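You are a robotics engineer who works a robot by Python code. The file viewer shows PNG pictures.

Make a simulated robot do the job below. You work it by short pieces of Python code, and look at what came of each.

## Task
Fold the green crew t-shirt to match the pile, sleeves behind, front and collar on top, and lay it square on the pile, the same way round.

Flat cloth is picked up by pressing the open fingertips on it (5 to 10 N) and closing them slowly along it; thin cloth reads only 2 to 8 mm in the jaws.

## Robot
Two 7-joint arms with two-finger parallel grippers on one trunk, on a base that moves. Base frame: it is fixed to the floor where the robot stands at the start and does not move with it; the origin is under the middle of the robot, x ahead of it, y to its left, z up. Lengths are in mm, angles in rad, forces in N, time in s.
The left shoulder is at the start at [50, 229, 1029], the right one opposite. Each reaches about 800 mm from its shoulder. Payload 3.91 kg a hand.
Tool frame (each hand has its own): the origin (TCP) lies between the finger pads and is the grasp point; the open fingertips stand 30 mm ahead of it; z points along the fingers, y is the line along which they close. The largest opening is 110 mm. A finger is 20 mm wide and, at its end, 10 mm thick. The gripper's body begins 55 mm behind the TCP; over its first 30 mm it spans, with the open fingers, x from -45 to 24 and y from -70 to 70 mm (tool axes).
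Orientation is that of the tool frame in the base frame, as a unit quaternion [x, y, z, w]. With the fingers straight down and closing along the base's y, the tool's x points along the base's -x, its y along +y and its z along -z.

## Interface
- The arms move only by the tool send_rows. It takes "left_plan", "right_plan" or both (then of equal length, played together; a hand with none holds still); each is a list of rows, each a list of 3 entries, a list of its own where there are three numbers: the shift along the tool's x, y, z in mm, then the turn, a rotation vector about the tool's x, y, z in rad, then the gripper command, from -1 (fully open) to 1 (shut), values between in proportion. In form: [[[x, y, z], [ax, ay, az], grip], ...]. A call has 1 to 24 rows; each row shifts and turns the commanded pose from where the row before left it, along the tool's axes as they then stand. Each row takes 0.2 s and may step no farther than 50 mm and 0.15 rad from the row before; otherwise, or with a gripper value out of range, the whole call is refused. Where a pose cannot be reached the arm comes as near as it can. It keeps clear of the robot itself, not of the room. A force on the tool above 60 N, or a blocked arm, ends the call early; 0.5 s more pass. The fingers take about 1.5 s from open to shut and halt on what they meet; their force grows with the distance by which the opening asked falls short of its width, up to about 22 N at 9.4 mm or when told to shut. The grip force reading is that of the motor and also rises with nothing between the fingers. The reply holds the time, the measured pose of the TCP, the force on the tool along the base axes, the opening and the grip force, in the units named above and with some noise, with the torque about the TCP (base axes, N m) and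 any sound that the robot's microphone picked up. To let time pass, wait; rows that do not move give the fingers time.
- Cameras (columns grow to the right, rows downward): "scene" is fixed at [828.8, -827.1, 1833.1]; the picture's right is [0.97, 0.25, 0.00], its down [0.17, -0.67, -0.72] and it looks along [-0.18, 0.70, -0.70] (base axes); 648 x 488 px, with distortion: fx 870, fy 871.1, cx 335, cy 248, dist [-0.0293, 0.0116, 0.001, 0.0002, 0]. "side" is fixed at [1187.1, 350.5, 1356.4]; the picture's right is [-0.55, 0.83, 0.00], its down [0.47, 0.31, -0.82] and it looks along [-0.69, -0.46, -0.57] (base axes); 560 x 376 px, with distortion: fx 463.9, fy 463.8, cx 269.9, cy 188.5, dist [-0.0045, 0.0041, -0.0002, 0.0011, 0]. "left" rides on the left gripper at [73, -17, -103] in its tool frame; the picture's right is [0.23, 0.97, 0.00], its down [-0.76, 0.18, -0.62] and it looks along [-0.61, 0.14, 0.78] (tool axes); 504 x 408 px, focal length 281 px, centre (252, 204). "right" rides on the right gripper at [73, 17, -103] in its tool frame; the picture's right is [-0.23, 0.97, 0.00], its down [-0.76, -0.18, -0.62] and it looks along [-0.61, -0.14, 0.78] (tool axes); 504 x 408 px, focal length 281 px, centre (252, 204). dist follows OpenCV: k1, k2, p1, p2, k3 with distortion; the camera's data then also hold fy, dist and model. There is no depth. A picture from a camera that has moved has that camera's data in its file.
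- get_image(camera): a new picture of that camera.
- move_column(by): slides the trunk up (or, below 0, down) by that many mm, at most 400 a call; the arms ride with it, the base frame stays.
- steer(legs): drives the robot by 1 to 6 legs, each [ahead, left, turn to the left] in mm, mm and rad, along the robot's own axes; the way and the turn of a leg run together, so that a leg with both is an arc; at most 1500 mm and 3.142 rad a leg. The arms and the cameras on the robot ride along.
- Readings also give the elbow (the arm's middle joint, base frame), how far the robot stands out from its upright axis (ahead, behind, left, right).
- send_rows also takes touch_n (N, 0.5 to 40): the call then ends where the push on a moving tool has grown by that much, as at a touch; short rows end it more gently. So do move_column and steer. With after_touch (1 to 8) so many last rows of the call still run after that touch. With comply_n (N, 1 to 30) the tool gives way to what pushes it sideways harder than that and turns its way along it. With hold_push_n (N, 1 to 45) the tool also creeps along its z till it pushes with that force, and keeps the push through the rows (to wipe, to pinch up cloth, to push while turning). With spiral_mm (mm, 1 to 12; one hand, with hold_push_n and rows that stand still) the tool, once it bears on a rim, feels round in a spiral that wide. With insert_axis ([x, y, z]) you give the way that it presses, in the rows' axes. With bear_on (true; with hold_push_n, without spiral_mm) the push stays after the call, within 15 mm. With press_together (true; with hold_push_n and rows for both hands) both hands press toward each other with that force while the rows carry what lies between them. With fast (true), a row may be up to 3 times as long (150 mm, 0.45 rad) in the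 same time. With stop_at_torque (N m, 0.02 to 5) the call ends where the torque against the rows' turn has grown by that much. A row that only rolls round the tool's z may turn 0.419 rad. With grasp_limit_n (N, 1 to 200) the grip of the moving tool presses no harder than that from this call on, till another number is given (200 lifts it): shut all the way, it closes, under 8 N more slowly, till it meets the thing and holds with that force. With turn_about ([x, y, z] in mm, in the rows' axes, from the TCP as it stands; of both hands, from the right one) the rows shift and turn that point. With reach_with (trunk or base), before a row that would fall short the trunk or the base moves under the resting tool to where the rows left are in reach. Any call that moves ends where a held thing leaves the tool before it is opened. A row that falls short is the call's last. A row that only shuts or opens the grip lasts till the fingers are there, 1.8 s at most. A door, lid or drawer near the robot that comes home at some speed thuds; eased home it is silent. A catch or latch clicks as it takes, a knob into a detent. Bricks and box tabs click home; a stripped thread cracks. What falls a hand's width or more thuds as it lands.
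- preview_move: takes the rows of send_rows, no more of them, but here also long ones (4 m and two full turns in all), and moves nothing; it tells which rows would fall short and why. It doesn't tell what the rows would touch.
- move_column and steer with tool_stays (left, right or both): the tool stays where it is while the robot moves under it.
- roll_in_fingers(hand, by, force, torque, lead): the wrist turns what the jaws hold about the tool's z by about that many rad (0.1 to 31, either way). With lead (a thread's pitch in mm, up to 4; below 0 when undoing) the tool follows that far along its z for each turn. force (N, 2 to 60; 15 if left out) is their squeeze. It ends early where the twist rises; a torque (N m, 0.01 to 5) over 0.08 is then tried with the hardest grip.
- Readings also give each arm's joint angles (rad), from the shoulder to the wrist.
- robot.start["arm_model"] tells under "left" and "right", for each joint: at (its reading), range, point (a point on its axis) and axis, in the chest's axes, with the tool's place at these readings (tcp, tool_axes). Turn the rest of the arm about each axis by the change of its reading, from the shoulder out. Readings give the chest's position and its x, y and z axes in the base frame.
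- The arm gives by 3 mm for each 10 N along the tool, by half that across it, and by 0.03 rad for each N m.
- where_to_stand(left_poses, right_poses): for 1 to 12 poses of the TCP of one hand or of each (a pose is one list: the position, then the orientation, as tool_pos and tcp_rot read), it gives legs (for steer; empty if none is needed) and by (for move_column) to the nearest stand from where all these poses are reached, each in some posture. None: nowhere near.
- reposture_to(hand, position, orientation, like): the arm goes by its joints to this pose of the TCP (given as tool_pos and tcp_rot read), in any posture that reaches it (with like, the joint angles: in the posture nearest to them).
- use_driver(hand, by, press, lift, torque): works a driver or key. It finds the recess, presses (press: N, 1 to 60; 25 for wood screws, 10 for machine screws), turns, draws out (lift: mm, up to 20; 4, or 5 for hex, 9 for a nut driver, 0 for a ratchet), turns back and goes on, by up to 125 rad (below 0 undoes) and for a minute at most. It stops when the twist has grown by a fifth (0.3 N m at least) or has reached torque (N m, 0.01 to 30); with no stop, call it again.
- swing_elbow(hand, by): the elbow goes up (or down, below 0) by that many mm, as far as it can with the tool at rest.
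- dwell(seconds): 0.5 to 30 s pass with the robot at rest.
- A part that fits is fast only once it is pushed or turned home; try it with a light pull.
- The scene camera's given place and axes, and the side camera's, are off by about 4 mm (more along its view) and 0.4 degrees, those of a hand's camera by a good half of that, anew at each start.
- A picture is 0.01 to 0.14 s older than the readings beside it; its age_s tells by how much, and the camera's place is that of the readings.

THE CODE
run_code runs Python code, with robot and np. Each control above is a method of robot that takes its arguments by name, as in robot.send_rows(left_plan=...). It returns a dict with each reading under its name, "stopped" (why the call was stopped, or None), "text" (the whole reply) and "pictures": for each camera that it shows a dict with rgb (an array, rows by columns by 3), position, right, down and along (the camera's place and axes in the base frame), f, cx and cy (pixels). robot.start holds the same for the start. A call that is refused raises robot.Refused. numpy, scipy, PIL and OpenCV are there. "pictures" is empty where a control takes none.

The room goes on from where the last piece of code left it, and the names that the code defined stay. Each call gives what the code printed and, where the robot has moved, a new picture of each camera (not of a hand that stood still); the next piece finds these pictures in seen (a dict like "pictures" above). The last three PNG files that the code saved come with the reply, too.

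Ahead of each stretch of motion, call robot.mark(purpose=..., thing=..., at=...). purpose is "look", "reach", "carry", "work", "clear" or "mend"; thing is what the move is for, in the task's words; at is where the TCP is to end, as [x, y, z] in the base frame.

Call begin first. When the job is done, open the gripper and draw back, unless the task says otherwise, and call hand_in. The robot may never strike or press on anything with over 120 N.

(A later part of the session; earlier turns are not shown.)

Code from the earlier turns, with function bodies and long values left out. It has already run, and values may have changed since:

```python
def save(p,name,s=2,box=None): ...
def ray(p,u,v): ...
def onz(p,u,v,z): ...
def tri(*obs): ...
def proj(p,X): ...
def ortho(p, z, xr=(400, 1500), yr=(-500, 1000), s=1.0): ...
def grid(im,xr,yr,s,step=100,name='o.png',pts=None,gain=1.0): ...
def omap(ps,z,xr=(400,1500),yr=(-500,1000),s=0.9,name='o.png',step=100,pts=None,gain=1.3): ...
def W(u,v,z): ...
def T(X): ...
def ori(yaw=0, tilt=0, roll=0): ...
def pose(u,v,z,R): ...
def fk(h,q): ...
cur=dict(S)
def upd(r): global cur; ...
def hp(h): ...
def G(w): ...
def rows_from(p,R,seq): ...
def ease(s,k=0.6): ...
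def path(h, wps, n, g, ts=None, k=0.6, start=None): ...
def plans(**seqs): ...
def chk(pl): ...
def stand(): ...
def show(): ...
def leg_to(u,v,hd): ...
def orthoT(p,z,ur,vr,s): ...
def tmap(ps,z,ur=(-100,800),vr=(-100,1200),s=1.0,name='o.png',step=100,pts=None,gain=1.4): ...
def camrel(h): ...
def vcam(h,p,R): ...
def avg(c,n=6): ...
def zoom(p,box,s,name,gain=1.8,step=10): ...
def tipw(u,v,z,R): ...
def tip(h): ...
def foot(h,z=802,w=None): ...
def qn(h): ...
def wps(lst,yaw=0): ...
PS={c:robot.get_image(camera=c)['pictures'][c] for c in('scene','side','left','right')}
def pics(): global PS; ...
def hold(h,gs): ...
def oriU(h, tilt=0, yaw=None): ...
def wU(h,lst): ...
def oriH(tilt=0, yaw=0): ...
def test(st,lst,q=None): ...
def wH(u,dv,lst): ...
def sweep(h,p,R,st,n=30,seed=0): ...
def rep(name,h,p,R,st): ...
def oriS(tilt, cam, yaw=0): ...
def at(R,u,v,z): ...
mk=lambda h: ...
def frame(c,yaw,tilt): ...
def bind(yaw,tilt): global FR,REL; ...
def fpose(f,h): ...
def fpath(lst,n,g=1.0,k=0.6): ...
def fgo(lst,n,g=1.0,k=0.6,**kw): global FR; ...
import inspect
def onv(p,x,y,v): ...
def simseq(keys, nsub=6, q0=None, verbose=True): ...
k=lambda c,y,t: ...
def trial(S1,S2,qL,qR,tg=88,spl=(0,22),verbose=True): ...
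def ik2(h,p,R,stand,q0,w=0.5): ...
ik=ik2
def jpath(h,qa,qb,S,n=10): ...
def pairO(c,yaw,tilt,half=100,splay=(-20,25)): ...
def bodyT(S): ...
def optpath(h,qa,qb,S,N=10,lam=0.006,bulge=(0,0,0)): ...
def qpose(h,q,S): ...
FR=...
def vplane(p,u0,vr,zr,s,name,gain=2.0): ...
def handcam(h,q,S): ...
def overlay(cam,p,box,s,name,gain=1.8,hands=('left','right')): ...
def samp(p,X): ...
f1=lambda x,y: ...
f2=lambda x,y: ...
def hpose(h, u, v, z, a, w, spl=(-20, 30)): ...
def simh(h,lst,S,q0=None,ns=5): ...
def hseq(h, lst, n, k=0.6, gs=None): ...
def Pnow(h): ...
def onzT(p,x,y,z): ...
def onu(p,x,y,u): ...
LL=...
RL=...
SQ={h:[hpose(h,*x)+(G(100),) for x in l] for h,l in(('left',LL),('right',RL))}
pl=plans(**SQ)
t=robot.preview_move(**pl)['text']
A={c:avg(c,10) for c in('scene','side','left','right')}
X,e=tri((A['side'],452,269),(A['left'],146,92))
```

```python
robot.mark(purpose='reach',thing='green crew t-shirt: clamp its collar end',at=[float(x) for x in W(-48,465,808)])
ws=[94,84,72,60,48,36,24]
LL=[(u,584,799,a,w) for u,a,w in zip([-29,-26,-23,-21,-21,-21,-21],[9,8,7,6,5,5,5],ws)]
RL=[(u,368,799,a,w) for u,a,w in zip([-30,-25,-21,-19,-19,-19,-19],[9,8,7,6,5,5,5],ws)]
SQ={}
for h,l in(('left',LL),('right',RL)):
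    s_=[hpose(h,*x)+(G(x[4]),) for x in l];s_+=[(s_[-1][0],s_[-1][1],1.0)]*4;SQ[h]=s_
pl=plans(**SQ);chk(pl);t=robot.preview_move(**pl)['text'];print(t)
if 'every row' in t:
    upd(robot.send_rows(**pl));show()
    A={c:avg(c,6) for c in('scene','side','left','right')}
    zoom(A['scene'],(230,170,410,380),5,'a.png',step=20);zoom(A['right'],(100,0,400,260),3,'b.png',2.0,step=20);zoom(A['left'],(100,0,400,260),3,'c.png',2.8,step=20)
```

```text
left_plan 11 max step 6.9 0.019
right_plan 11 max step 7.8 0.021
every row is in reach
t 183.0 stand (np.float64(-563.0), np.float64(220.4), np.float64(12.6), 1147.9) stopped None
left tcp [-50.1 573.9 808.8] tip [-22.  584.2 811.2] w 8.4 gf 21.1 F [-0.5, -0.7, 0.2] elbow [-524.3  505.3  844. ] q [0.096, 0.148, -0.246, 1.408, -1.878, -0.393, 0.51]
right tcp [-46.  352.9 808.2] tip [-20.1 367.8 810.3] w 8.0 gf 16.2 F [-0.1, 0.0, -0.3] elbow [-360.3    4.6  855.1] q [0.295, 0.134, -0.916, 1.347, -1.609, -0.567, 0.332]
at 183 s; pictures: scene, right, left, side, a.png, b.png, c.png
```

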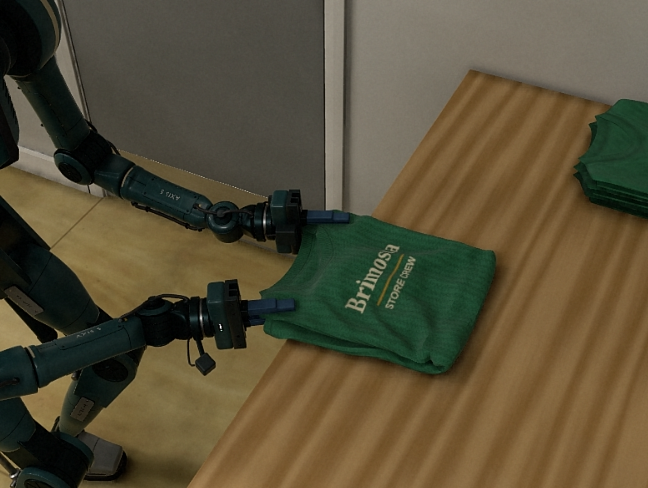

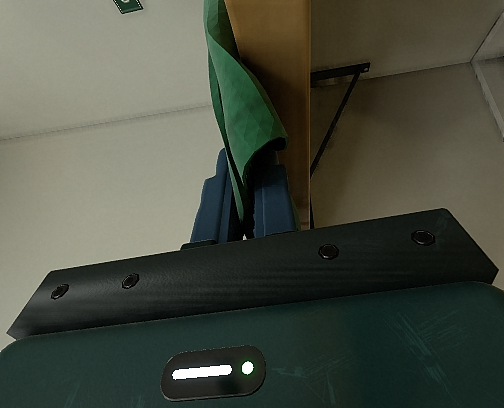

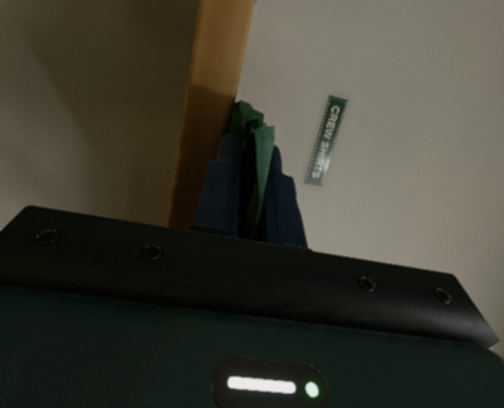

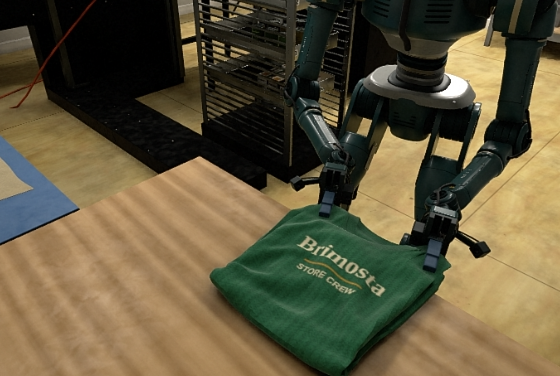

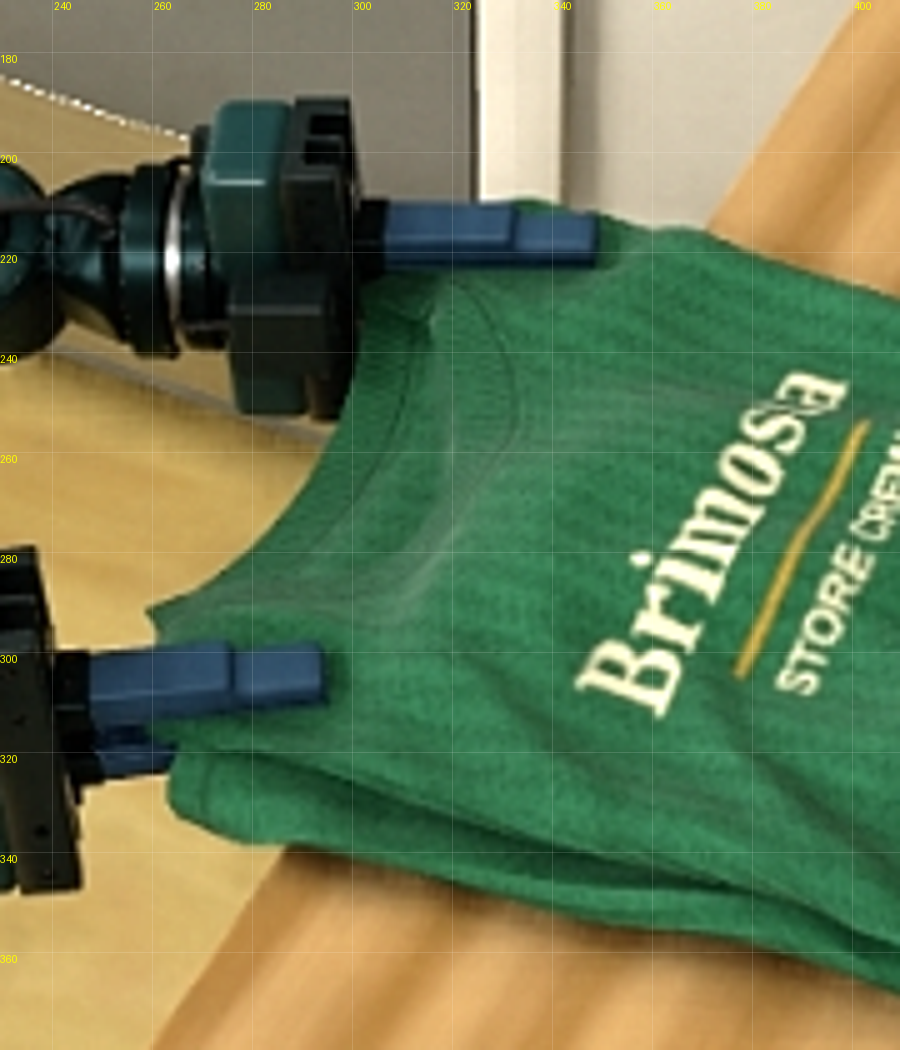

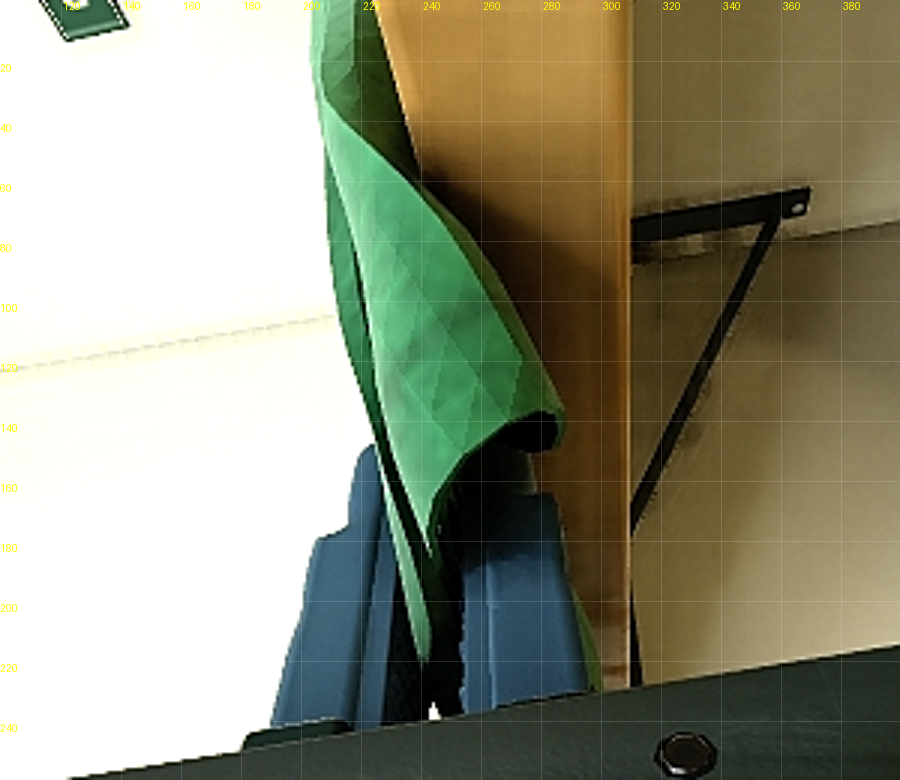

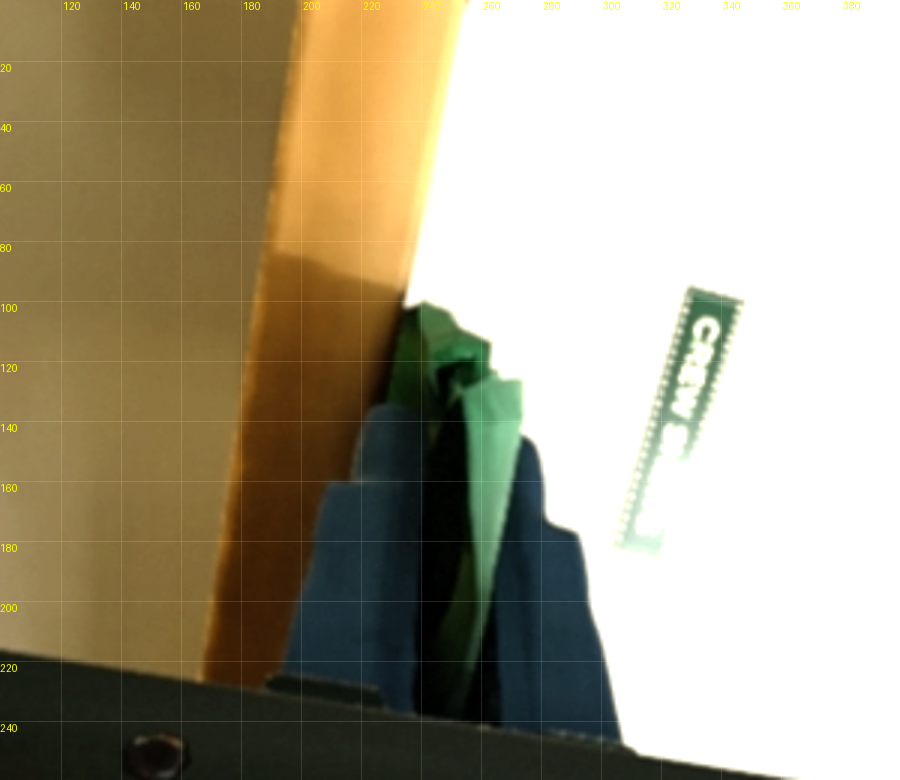

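```python
A0={c:avg(c,12) for c in('scene','side')};PILE0=A0['scene']
tmap([PILE0],852,(230,480),(780,1160),2.6,'a.png',step=50,gain=2.2)
tmap([A0['scene']],815,(-150,280),(250,680),2.2,'b.png',step=50,gain=1.8)
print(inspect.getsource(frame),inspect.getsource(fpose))
bind(0,95);print(FR)
def fsim(keys,q0=None,ns=6):
    qs={h:np.array(cur[h+'_joint angles']) for h in('left','right')} if q0 is None else dict(q0)
    K=[np.r_[k[0],k[1]] for k in keys]
    for a,b in zip(K[:-1],K[1:]):
        we={h:0 for h in qs};mv=0;out={}
        for t in np.arange(1,ns+1)/ns:
            x=a+(b-a)*t
            for h in qs:
                p,R=fpose(x[4:],h);qs[h],e,pts=ik(h,p,R,x[:4],qs[h]);we[h]=max(we[h],e);out[h]=(pts,T(p+R.apply([107,0,-120])))
            mv=max(mv,out['left'][0][3][1])
        print(b.round().tolist(),'max L elbow v',round(mv))
        for h in qs: print('   ',h,round(we[h],1),qs[h].round(2).tolist(),'el',out[h][0][3].round().tolist(),'wr',out[h][0][5].round().tolist(),'cam',out[h][1].round().tolist())
    return qs
Sa=(-563,220.4,12.6,1148);Sb=(-563,220.4,12.6,1228);Sc=(-165,715,11,1228)
_=fsim([(Sa,FR),(Sa,(40,476,930,0,80)),(Sa,(150,500,1090,0,68)),(Sb,(150,500,1170,0,68)),(Sc,(556,975,1170,-1.6,68)),(Sc,(625,975,1140,-2,72)),(Sc,(520,977,1010,-2,68)),(Sc,(379,979,872,-2,68)),(Sc,(280,979,900,-2,68))])
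```

```text
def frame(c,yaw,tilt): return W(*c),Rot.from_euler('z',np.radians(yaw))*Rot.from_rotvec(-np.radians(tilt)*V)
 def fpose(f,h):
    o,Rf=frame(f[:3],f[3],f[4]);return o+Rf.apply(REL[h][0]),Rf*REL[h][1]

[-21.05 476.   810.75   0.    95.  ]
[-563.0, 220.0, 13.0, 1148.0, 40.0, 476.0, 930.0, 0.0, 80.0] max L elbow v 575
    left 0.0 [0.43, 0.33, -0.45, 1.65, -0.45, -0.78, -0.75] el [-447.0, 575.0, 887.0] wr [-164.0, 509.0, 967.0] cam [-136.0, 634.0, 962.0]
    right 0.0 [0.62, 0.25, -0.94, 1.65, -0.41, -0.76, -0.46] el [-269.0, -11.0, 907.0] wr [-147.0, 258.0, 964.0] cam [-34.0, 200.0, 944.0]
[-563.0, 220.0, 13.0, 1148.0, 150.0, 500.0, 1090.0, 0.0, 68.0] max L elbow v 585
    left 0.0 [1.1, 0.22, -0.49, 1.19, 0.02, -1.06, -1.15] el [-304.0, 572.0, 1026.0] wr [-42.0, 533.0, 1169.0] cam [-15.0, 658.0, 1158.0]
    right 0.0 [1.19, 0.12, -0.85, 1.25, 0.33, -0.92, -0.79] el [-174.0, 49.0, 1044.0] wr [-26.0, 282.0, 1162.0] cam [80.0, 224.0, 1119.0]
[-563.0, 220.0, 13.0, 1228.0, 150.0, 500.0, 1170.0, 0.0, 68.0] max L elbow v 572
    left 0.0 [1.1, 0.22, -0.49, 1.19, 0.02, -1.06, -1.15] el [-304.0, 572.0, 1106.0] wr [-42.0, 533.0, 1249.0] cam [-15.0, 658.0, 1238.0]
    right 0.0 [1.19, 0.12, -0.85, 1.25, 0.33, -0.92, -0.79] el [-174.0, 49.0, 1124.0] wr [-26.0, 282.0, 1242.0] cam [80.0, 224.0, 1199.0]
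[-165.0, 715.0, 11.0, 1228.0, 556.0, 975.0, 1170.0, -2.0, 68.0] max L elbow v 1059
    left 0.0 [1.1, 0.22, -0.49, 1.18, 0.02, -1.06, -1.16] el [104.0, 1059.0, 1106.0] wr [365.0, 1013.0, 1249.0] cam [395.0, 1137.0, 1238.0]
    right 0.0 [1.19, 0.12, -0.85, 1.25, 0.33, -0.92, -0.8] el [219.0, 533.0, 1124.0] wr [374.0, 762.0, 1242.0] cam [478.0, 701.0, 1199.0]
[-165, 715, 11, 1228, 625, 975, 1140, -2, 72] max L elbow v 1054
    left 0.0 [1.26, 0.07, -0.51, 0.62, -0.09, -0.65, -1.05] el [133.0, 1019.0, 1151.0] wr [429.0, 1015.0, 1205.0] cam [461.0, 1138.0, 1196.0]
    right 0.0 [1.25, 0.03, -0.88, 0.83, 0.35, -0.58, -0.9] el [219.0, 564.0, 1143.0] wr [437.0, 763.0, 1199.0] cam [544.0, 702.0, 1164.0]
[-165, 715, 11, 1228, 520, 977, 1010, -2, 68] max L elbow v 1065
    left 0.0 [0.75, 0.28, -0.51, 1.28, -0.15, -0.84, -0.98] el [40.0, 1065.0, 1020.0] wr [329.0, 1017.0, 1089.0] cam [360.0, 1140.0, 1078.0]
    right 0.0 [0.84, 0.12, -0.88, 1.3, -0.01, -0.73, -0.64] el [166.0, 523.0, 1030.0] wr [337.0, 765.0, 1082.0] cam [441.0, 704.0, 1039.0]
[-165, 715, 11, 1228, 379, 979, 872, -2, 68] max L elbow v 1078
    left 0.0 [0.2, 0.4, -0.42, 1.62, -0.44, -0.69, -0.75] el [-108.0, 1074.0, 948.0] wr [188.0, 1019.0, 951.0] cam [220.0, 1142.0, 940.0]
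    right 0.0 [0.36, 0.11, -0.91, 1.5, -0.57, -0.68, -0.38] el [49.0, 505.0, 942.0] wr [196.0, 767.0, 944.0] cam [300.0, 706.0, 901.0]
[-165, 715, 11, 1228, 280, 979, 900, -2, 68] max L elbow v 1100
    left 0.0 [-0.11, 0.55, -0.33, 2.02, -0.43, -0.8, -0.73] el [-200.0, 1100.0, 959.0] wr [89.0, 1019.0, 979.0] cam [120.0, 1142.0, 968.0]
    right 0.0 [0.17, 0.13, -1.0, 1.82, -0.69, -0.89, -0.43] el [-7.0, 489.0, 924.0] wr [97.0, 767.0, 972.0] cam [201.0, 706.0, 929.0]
at 183 s; pictures: a.png, b.png
```

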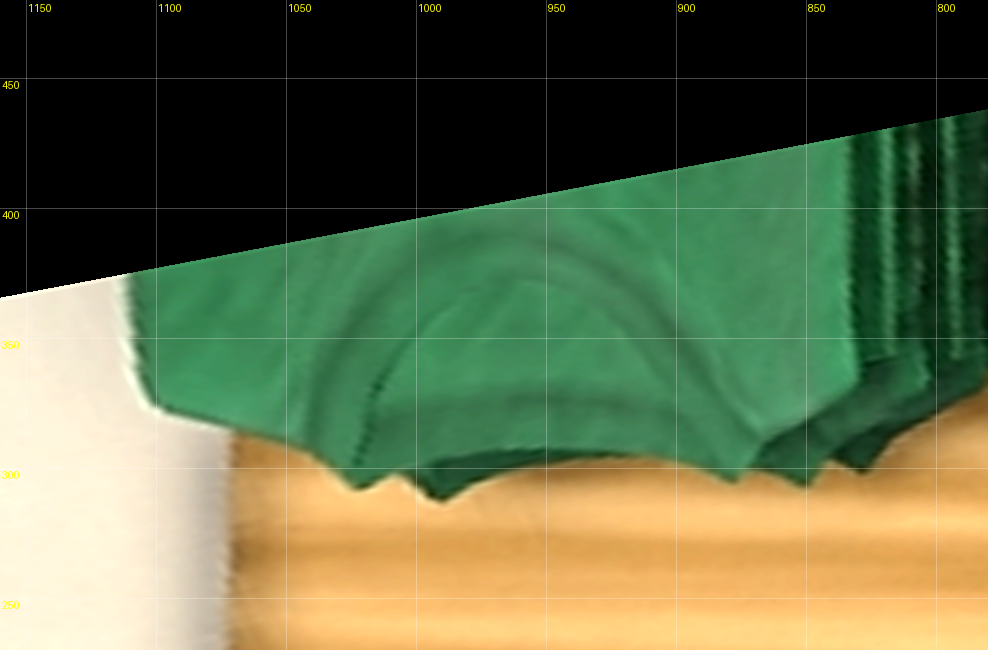

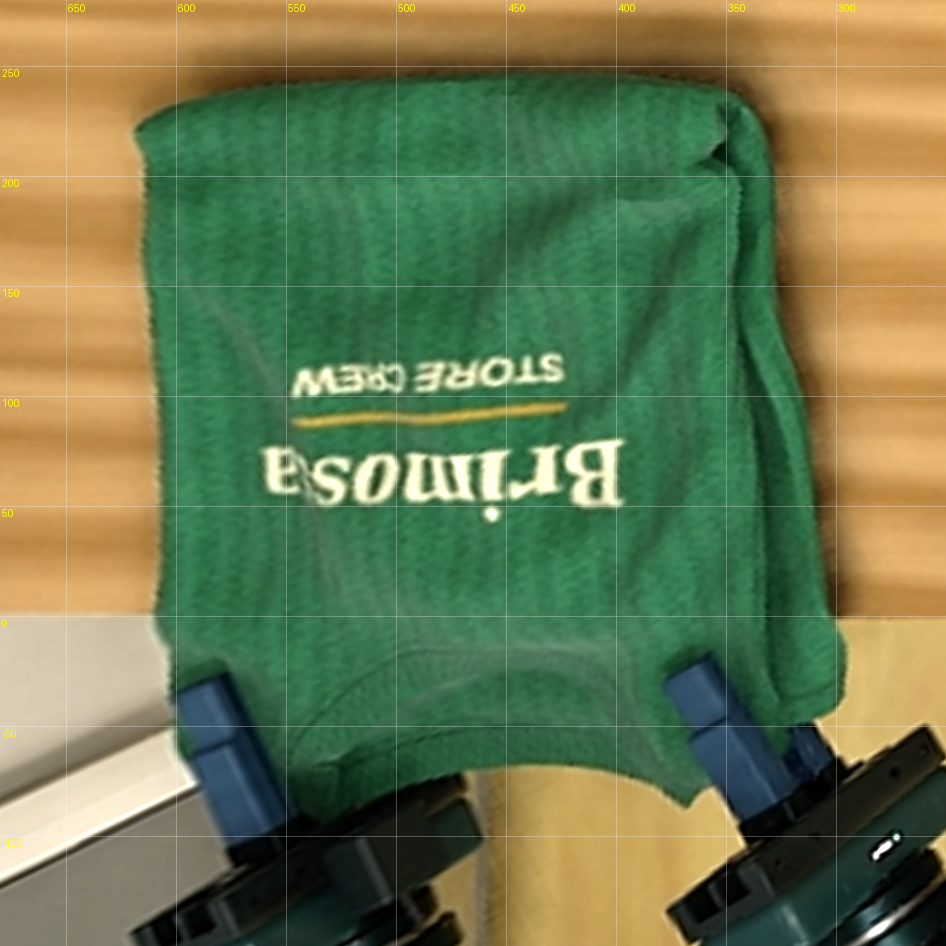

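```python
robot.mark(purpose='carry',thing='green crew t-shirt: onto the pile',at=[float(x) for x in W(352,968,883)])
ok=fgo([(35,476,925,0,80),(120,480,1030,0,71),(160,484,1095,0,68)],17,1.0,0.7)
if ok:
    zoom(PS['scene'],(260,60,540,400),3,'a.png',step=20)
    zoom(PS['side'],(200,20,460,330),3,'b.png',step=20)
```

```text
left_plan 17 max step 29.0 0.046
right_plan 17 max step 28.9 0.046
every row is in reach
t 187.3 stand (np.float64(-563.0), np.float64(220.4), np.float64(12.6), 1148.5) stopped None
left tcp [ 132.9  582.3 1106.2] tip [ 159.2  592.4 1095.8] w 8.4 gf 21.0 F [-0.1, -1.0, -0.8] elbow [-295.3  558.3 1031.1] q [1.119, 0.169, -0.478, 1.145, -0.023, -1.051, -1.147]
right tcp [ 135.8  360.2 1104.6] tip [ 159.9  375.3 1094.8] w 8.0 gf 16.7 F [0.0, -0.1, -1.1] elbow [-178.2   46.5 1036.8] q [1.155, 0.12, -0.766, 1.255, 0.339, -0.923, -0.885]
at 188 s; pictures: scene, right, left, side, a.png, b.png
```

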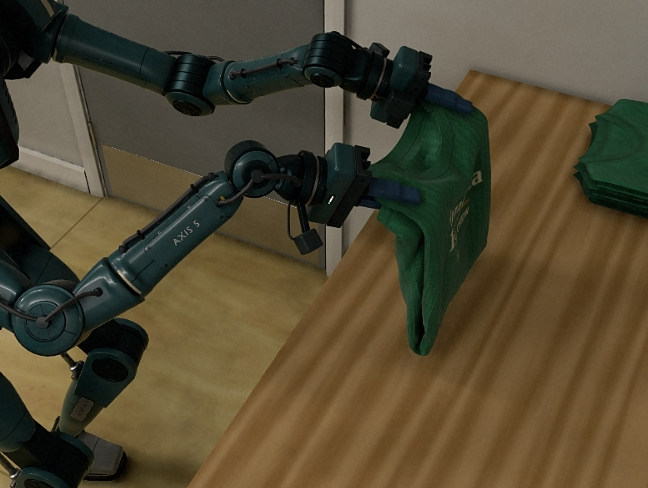

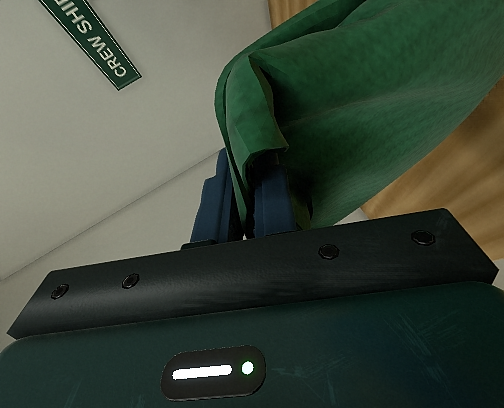

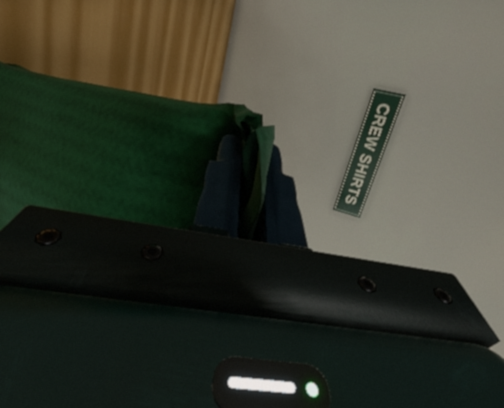

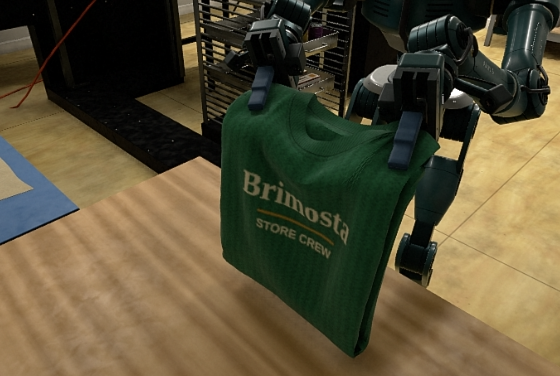

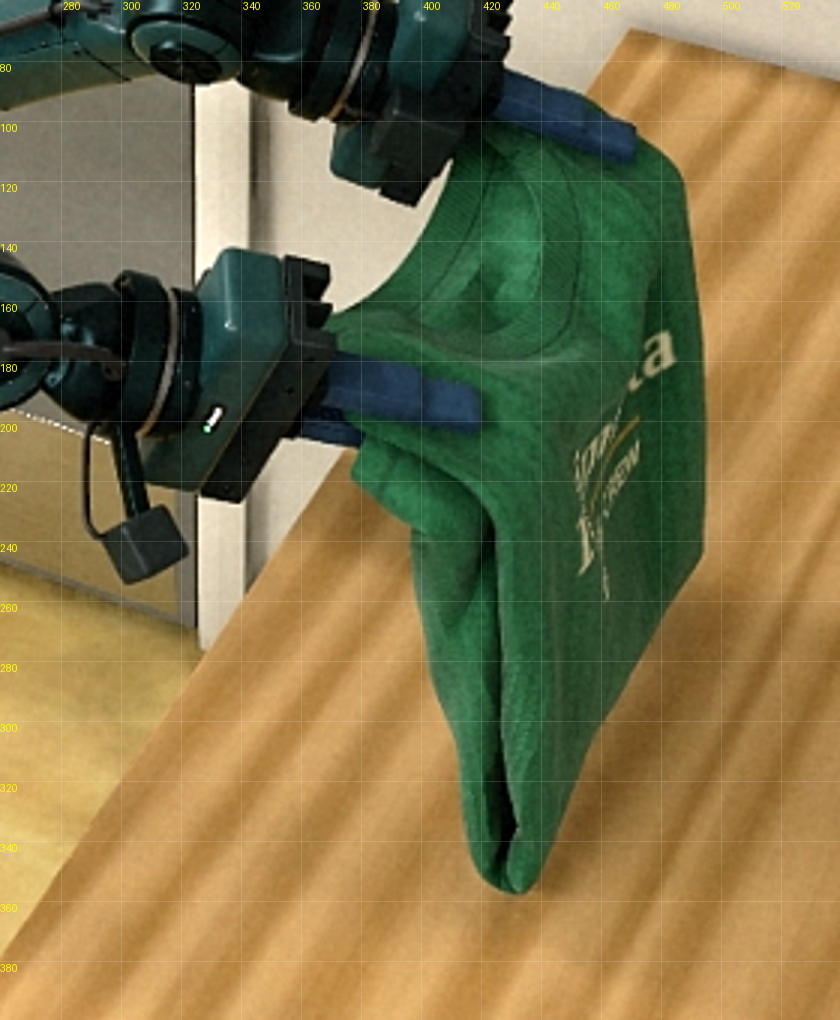

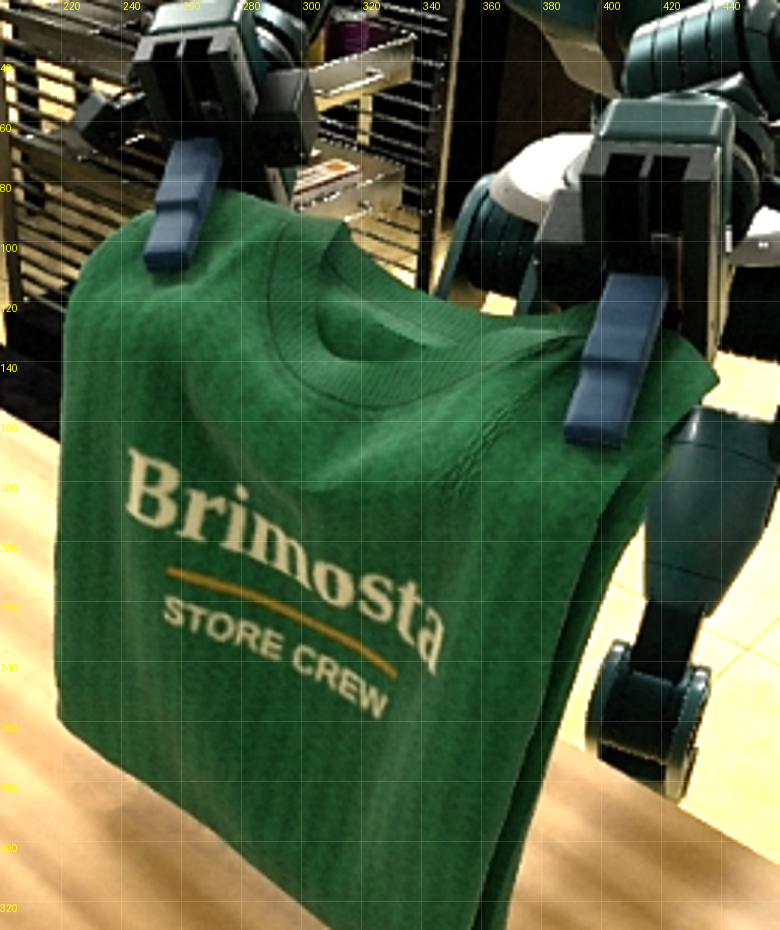

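```python
for nm,a,b in(('R',(425,355),(222,260)),('L',(486,244),(353,357))):
    X,e=tri((PS['scene'],*a),(PS['side'],*b));print(nm,T(X),e)
print(tip('left'),tip('right'))
p,R=hp('right');print('right cam far corner',[T(p+R.apply(x)) for x in([107,17,-120],[86,17,-92])],proj(PS['scene'],[p+R.apply(x) for x in([107,17,-120],[86,17,-92],[73,17,-103])]).round())
# how far the hand camera really sticks out (right hand, seen by both fixed cameras)
X,e=tri((PS['scene'],301,253),(PS['side'],225,68));print('cam corner, tool frame',R.inv().apply(X-p).round(),e)
print(cur['stands out'])
```

```text
R [210.3 340.6 836.8] [5.8, 5.8]
L [214.1 601.5 839.2] [2.4, 2.4]
[ 159.2  592.4 1095.8] [ 159.9  375.3 1094.8]
right cam far corner [array([  82.8,  207.5, 1107.7]), array([  95.5,  239.7, 1102.6])] [[ 304.  257. 1031.]
 [ 325.  247. 1051.]
 [ 316.  236. 1056.]]
cam corner, tool frame [  99.   30. -115.] [7.7, 7.7]
[790.0, 300.0, 340.0, 320.0]
at 188 s; pictures: none, as the robot has not moved
```

```python
for px in((97,300),(150,290),(175,308),(200,325),(215,345),(225,365),(240,395)):
    print(px,[(onv(PS['scene'],*px,v)-np.array([-261.3,0,0])).round().tolist() for v in(300,350)])
Sa=(-563,220.4,12.6,1148);Sb=(-563,220.4,12.6,1228);Sc=(-175,722,10,1228)
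_=fsim([(Sa,FR),(Sb,(160,484,1175,0,68)),(Sc,(559,953,1175,-2.6,68)),(Sc,(606,978,1112,-2,78)),(Sc,(470,979,1015,-2,74)),(Sc,(379,979,872,-2,68)),(Sc,(290,965,900,-2,68))])
```

```text
(97, 300) [[-113.0, 300.0, 727.0], [-168.0, 350.0, 652.0]]
(150, 290) [[11.0, 300.0, 809.0], [-35.0, 350.0, 740.0]]
(175, 308) [[55.0, 300.0, 787.0], [12.0, 350.0, 716.0]]
(200, 325) [[100.0, 300.0, 768.0], [60.0, 350.0, 696.0]]
(215, 345) [[124.0, 300.0, 730.0], [86.0, 350.0, 655.0]]
(225, 365) [[138.0, 300.0, 685.0], [101.0, 350.0, 608.0]]
(240, 395) [[161.0, 300.0, 615.0], [125.0, 350.0, 533.0]]
[-563.0, 220.0, 13.0, 1228.0, 160.0, 484.0, 1175.0, 0.0, 68.0] max L elbow v 557
    left 0.0 [1.13, 0.16, -0.48, 1.13, -0.02, -1.06, -1.15] el [-295.0, 557.0, 1112.0] wr [-32.0, 517.0, 1254.0] cam [-5.0, 642.0, 1243.0]
    right 0.0 [1.16, 0.12, -0.77, 1.25, 0.34, -0.93, -0.89] el [-177.0, 48.0, 1117.0] wr [-16.0, 266.0, 1247.0] cam [90.0, 208.0, 1204.0]
[-175.0, 722.0, 10.0, 1228.0, 559.0, 953.0, 1175.0, -3.0, 68.0] max L elbow v 1047
    left 0.0 [1.13, 0.16, -0.48, 1.13, -0.02, -1.06, -1.15] el [108.0, 1047.0, 1112.0] wr [369.0, 995.0, 1254.0] cam [401.0, 1118.0, 1243.0]
    right 0.0 [1.16, 0.12, -0.77, 1.25, 0.34, -0.93, -0.89] el [203.0, 532.0, 1117.0] wr [374.0, 743.0, 1247.0] cam [477.0, 681.0, 1204.0]
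[-175, 722, 10, 1228, 606, 978, 1112, -2, 78] max L elbow v 1046
    left 0.0 [1.1, 0.11, -0.47, 0.8, -0.27, -0.59, -0.9] el [109.0, 1031.0, 1103.0] wr [404.0, 1018.0, 1156.0] cam [437.0, 1142.0, 1150.0]
    right 0.0 [1.12, 0.0, -0.8, 0.88, 0.1, -0.48, -0.85] el [192.0, 568.0, 1105.0] wr [413.0, 767.0, 1152.0] cam [523.0, 705.0, 1128.0]
[-175, 722, 10, 1228, 470, 979, 1015, -2, 74] max L elbow v 1081
    left 0.0 [0.57, 0.34, -0.44, 1.53, -0.26, -0.83, -0.9] el [-10.0, 1081.0, 989.0] wr [272.0, 1019.0, 1073.0] cam [304.0, 1142.0, 1065.0]
    right 0.0 [0.66, 0.09, -0.8, 1.48, -0.21, -0.74, -0.7] el [115.0, 528.0, 992.0] wr [280.0, 767.0, 1068.0] cam [388.0, 706.0, 1036.0]
[-175, 722, 10, 1228, 379, 979, 872, -2, 68] max L elbow v 1082
    left 0.0 [0.21, 0.38, -0.41, 1.6, -0.45, -0.7, -0.75] el [-107.0, 1075.0, 947.0] wr [188.0, 1019.0, 951.0] cam [220.0, 1142.0, 940.0]
    right 0.0 [0.32, 0.06, -0.81, 1.48, -0.53, -0.61, -0.52] el [23.0, 521.0, 938.0] wr [196.0, 767.0, 944.0] cam [300.0, 706.0, 901.0]
[-175, 722, 10, 1228, 290, 965, 900, -2, 68] max L elbow v 1092
    left 0.0 [-0.06, 0.48, -0.36, 1.99, -0.46, -0.83, -0.75] el [-187.0, 1092.0, 949.0] wr [99.0, 1005.0, 979.0] cam [130.0, 1128.0, 968.0]
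    right 0.0 [0.12, 0.12, -0.88, 1.82, -0.61, -0.79, -0.56] el [-35.0, 493.0, 922.0] wr [107.0, 753.0, 972.0] cam [211.0, 692.0, 929.0]
at 188 s; pictures: none, as the robot has not moved
```

```python
upd(robot.move_column(by=80));show()
lg=leg_to(-168,712,10);print(lg)
upd(robot.steer(legs=[lg]));show();print(cur['text'][:400] if cur.get('stopped') else '',cur['stands out'])
A={c:avg(c,6) for c in('scene','side','left','right')}
```

```text
t 190.4 stand (np.float64(-563.0), np.float64(220.4), np.float64(12.6), 1227.9) stopped None
left tcp [ 133.1  582.1 1185.8] tip [ 159.3  592.3 1175.3] w 8.4 gf 21.1 F [0.0, -0.8, -0.6] elbow [-294.8  556.5 1110.2] q [1.119, 0.162, -0.466, 1.145, -0.03, -1.058, -1.159]
right tcp [ 136.3  360.4 1183.1] tip [ 160.4  375.4 1173.3] w 8.0 gf 16.2 F [0.6, 0.1, -1.0] elbow [-177.    45.7 1118. ] q [1.161, 0.126, -0.778, 1.253, 0.342, -0.92, -0.876]
[483.6807448486669, 404.68872865846953, -0.04546707480056705]
t 194.9 stand (np.float64(-160.8), np.float64(701.4), np.float64(9.4), 1227.9) stopped None
left tcp [ 555.3 1023.3 1186.3] tip [ 582.  1032.  1175.8] w 8.4 gf 20.7 F [-0.3, -0.9, -0.7] elbow [ 127.5 1021.5 1109.8] q [1.119, 0.162, -0.466, 1.145, -0.028, -1.059, -1.159]
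right tcp [ 546.4  802.4 1184.3] tip [ 571.2  816.  1174.5] w 8.0 gf 16.6 F [0.4, 0.2, -1.2] elbow [ 216.7  505.1 1117.9] q [1.161, 0.126, -0.777, 1.255, 0.342, -0.922, -0.876]
 [790.0, 300.0, 340.0, 320.0]
at 196 s; pictures: scene, right, left, side
```

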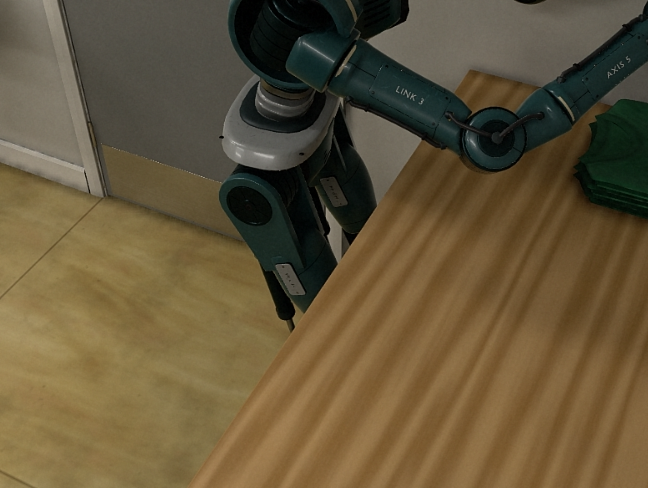

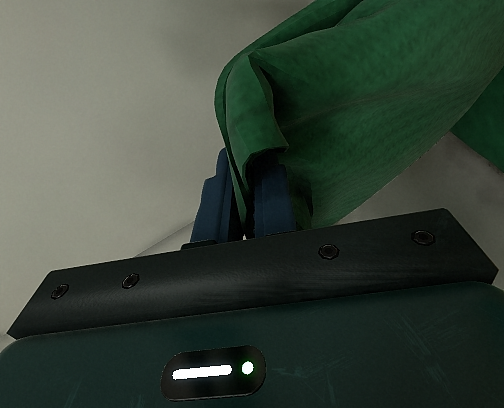

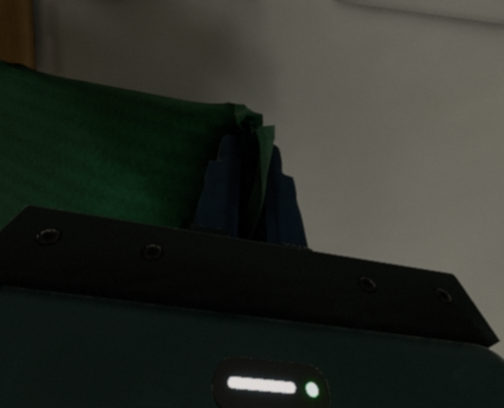

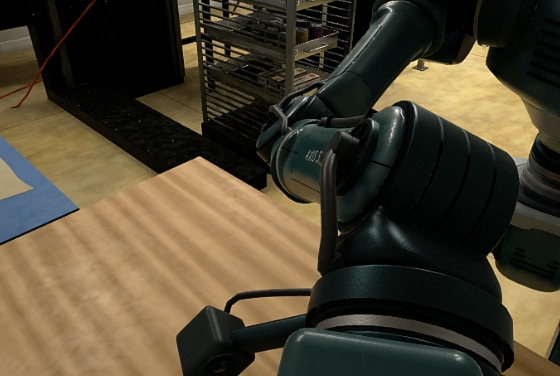

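```python
zoom(A['right'],(340,60,504,260),5,'a.png',gain=3.0,step=20)
zoom(A['left'],(0,0,260,120),4,'b.png',gain=3.0,step=20)
print('pile edge',[onzT(A['right'],*px,852).tolist() for px in((451,131),(475,152),(503,175))])
print('table far edge',[onzT(A['left'],*px,800).tolist() for px in((34,2),(35,66))])
for z in(900,1000,1100,1175):
    print(z,proj(A['right'],[W(745,1160,z)]).round().tolist())
print('corner line',[onu(A['right'],*px,745).tolist() for px in((135,256),(190,225))])
```

```text
pile edge [[628.8, 1115.0, 852.0], [581.2, 1116.9, 852.0], [532.2, 1116.6, 852.0]]
table far edge [[754.4, 1118.1, 800.0], [749.8, 1042.0, 800.0]]
900 [[373.0, 119.0, 538.0]]
1000 [[328.0, 146.0, 537.0]]
1100 [[283.0, 173.0, 536.0]]
1175 [[250.0, 193.0, 536.0]]
corner line [[745.0, 1143.0, 1417.1], [745.0, 1148.9, 1302.1]]
at 196 s; pictures: a.png, b.png
```

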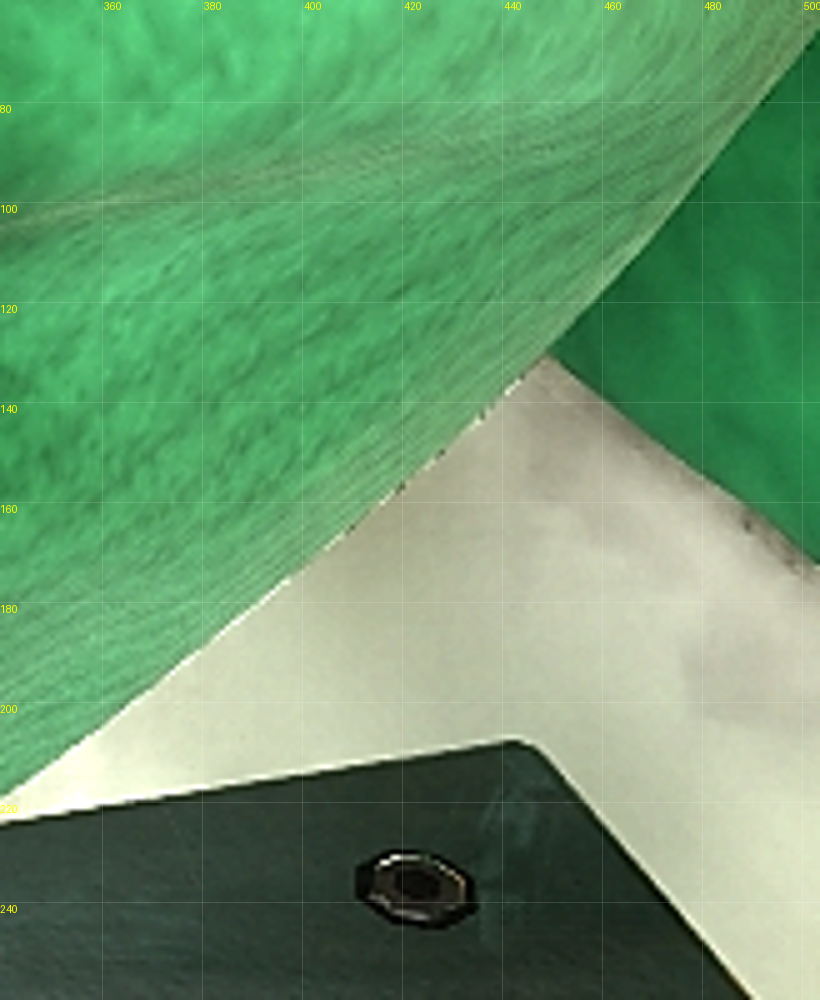

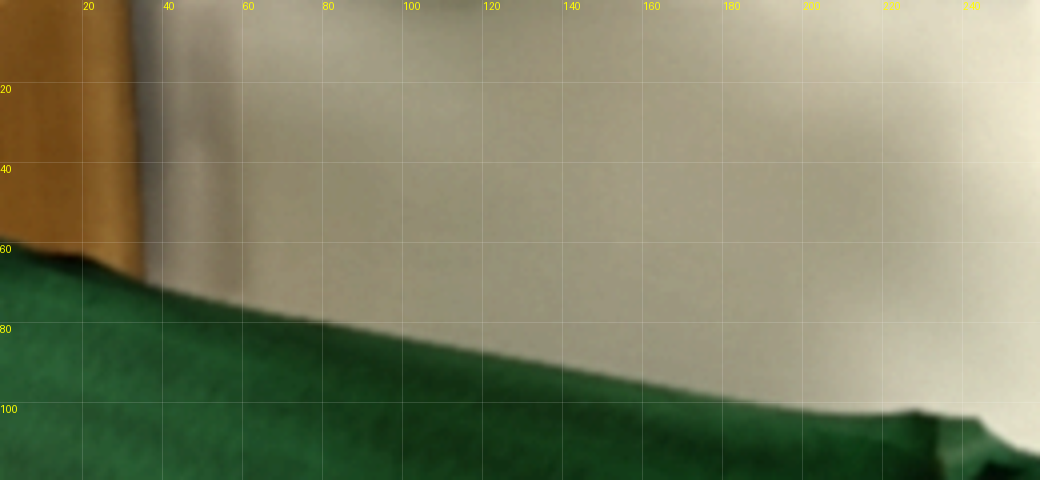

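```python
c=(tip('left')+tip('right'))/2;FR=np.r_[c,stand()[2]-12.6,68.]
for h in('left','right'):
    p,R=fpose(FR,h);pc,Rc_=hp(h);print(h,(p-pc).round(1),round((R.inv()*Rc_).magnitude(),3))
ok=fgo([(598,968,1160,-2.2,68.5),(607,979,1113,-2,69)],10,1.0,0.9)
if ok:
    A={c:avg(c,6) for c in('scene','left','right')}
    zoom(A['right'],(240,0,504,260),4,'a.png',gain=2.6,step=20)
    zoom(A['left'],(0,0,260,200),4,'b.png',gain=3.0,step=20)
```

```text
left [ 0.  -0.   0.3] 0.004
right [ 0.  -0.  -0.1] 0.006
left_plan 10 max step 13.5 0.005
right_plan 10 max step 13.9 0.007
every row is in reach
t 198.6 stand (np.float64(-160.7), np.float64(701.6), np.float64(9.4), 1227.9) stopped None
left tcp [ 582.8 1077.  1124.1] tip [ 609.5 1086.2 1113.9] w 8.4 gf 21.3 F [-0.3, -0.6, -0.4] elbow [ 123.9 1029.1 1108. ] q [1.112, 0.187, -0.454, 0.888, -0.037, -0.782, -1.141]
right tcp [ 578.1  856.3 1122.4] tip [ 602.7  870.5 1112.8] w 8.0 gf 16.7 F [0.3, 0.1, -0.7] elbow [ 209.7  561.9 1124.9] q [1.187, -0.056, -0.824, 0.852, 0.284, -0.632, -0.897]
at 199 s; pictures: scene, right, left, side, a.png, b.png
```

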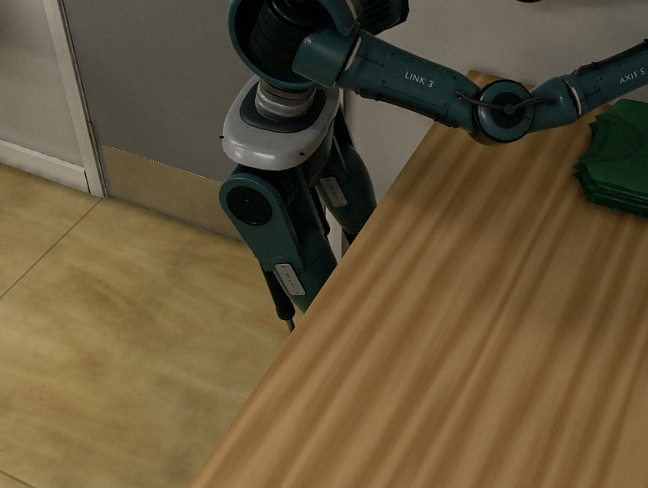

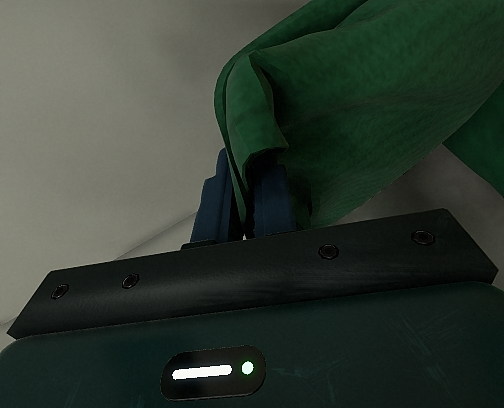

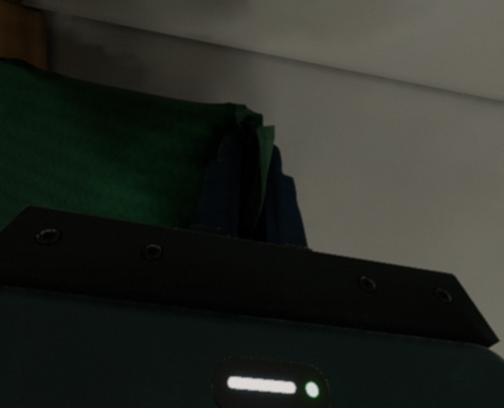

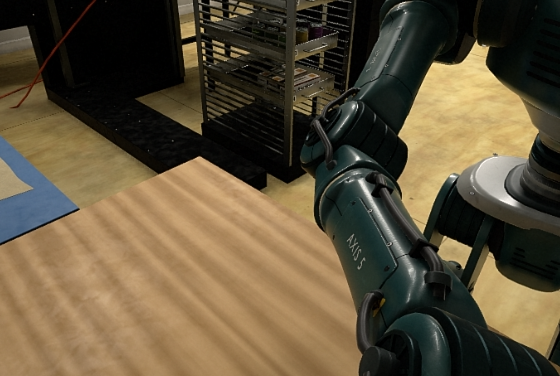

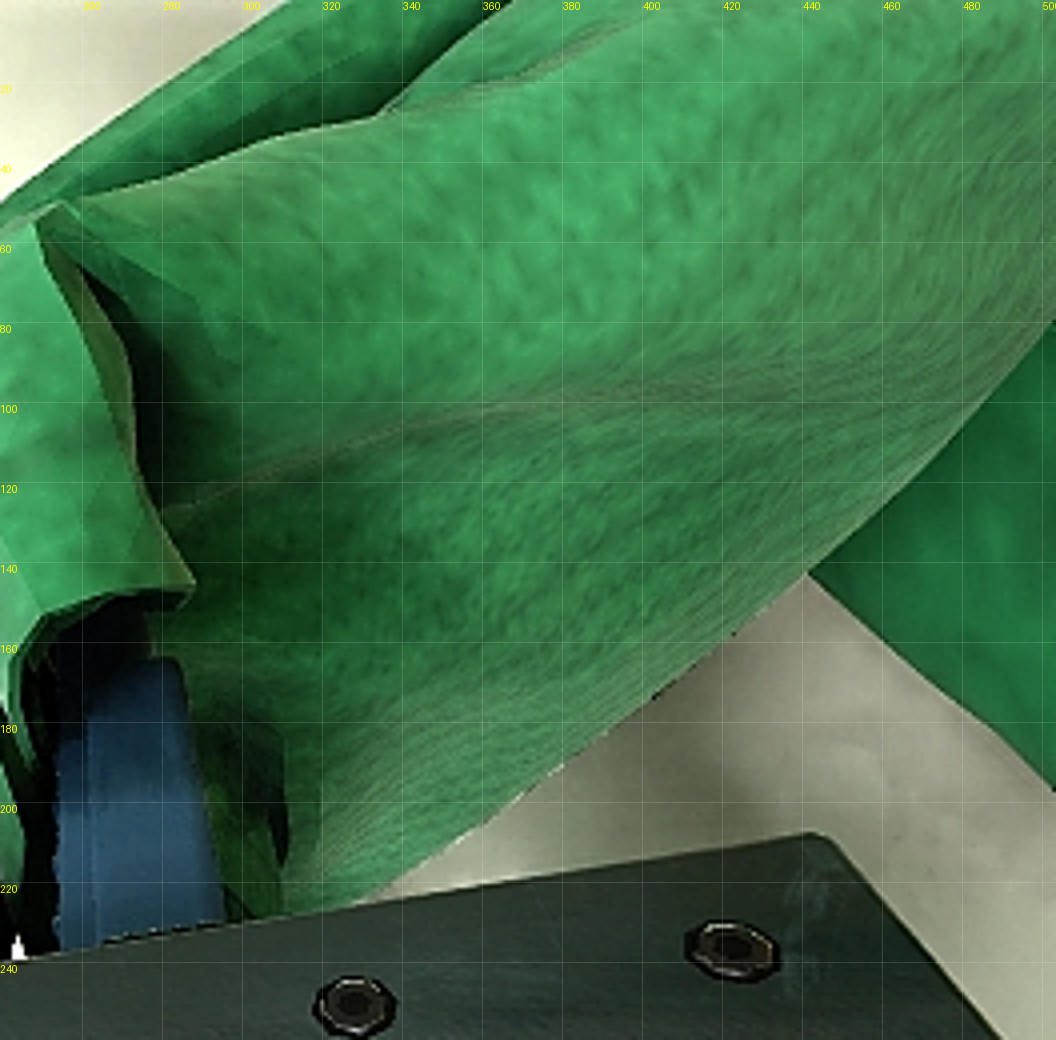

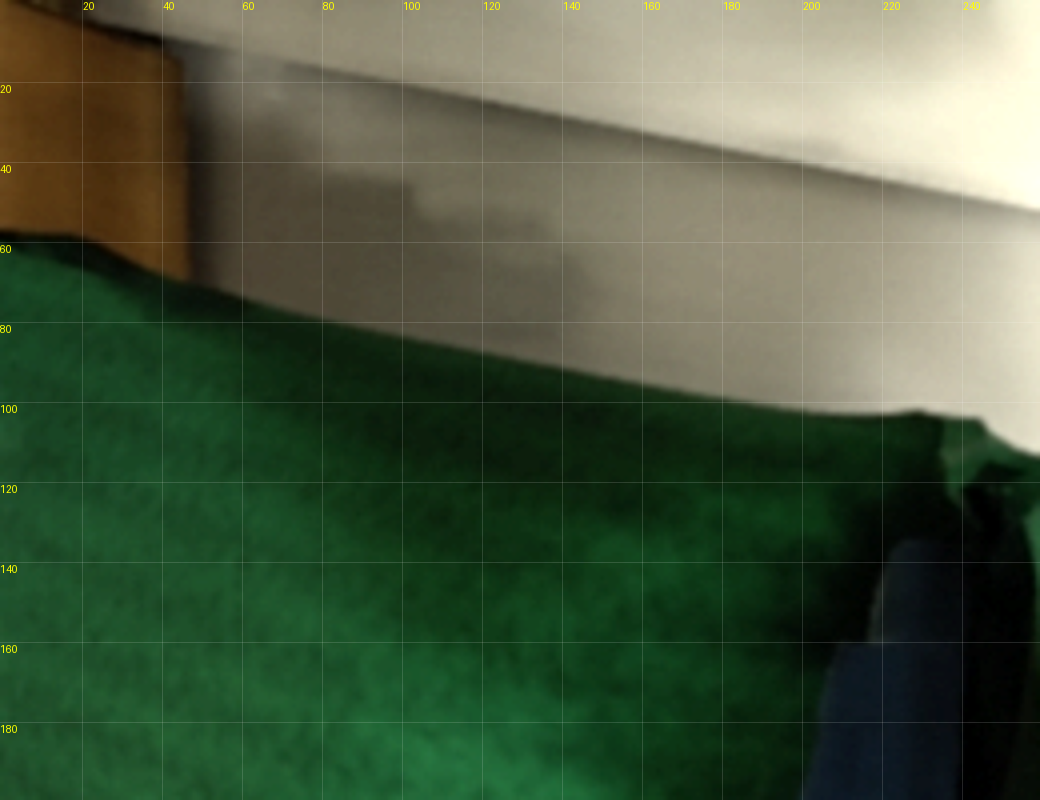

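```python
print('table corner',onzT(A['left'],45,13,800),'cam',T(A['left']['position']))
print('wall corner',[onu(A['left'],*px,755).tolist() for px in((120,25),(250,52),(480,97))])
print('pile left edge',[onzT(A['left'],*px,848).tolist() for px in((2,57),(20,58),(36,67))])
print('pile left edge R',[onzT(A['right'],*px,852).tolist() for px in((441,143),(470,169),(503,197))])
print(proj(A['left'],[W(652,1112,850),W(660,1100,858)]).round())
```

```text
table corner [ 750.9 1159.1  800. ] cam [ 464.6 1116.4 1151. ]
wall corner [[755.0, 1161.7, 898.9], [755.0, 1159.3, 1050.0], [755.0, 1158.0, 1253.3]]
pile left edge [[669.3, 1105.6, 848.0], [685.0, 1107.7, 848.0], [700.1, 1102.2, 848.0]]
pile left edge R [[632.4, 1120.1, 852.0], [581.9, 1119.1, 852.0], [532.6, 1116.0, 852.0]]
[[-20.  45. 236.]
 [ -1.  64. 246.]]
at 199 s; pictures: none, as the robot has not moved
```

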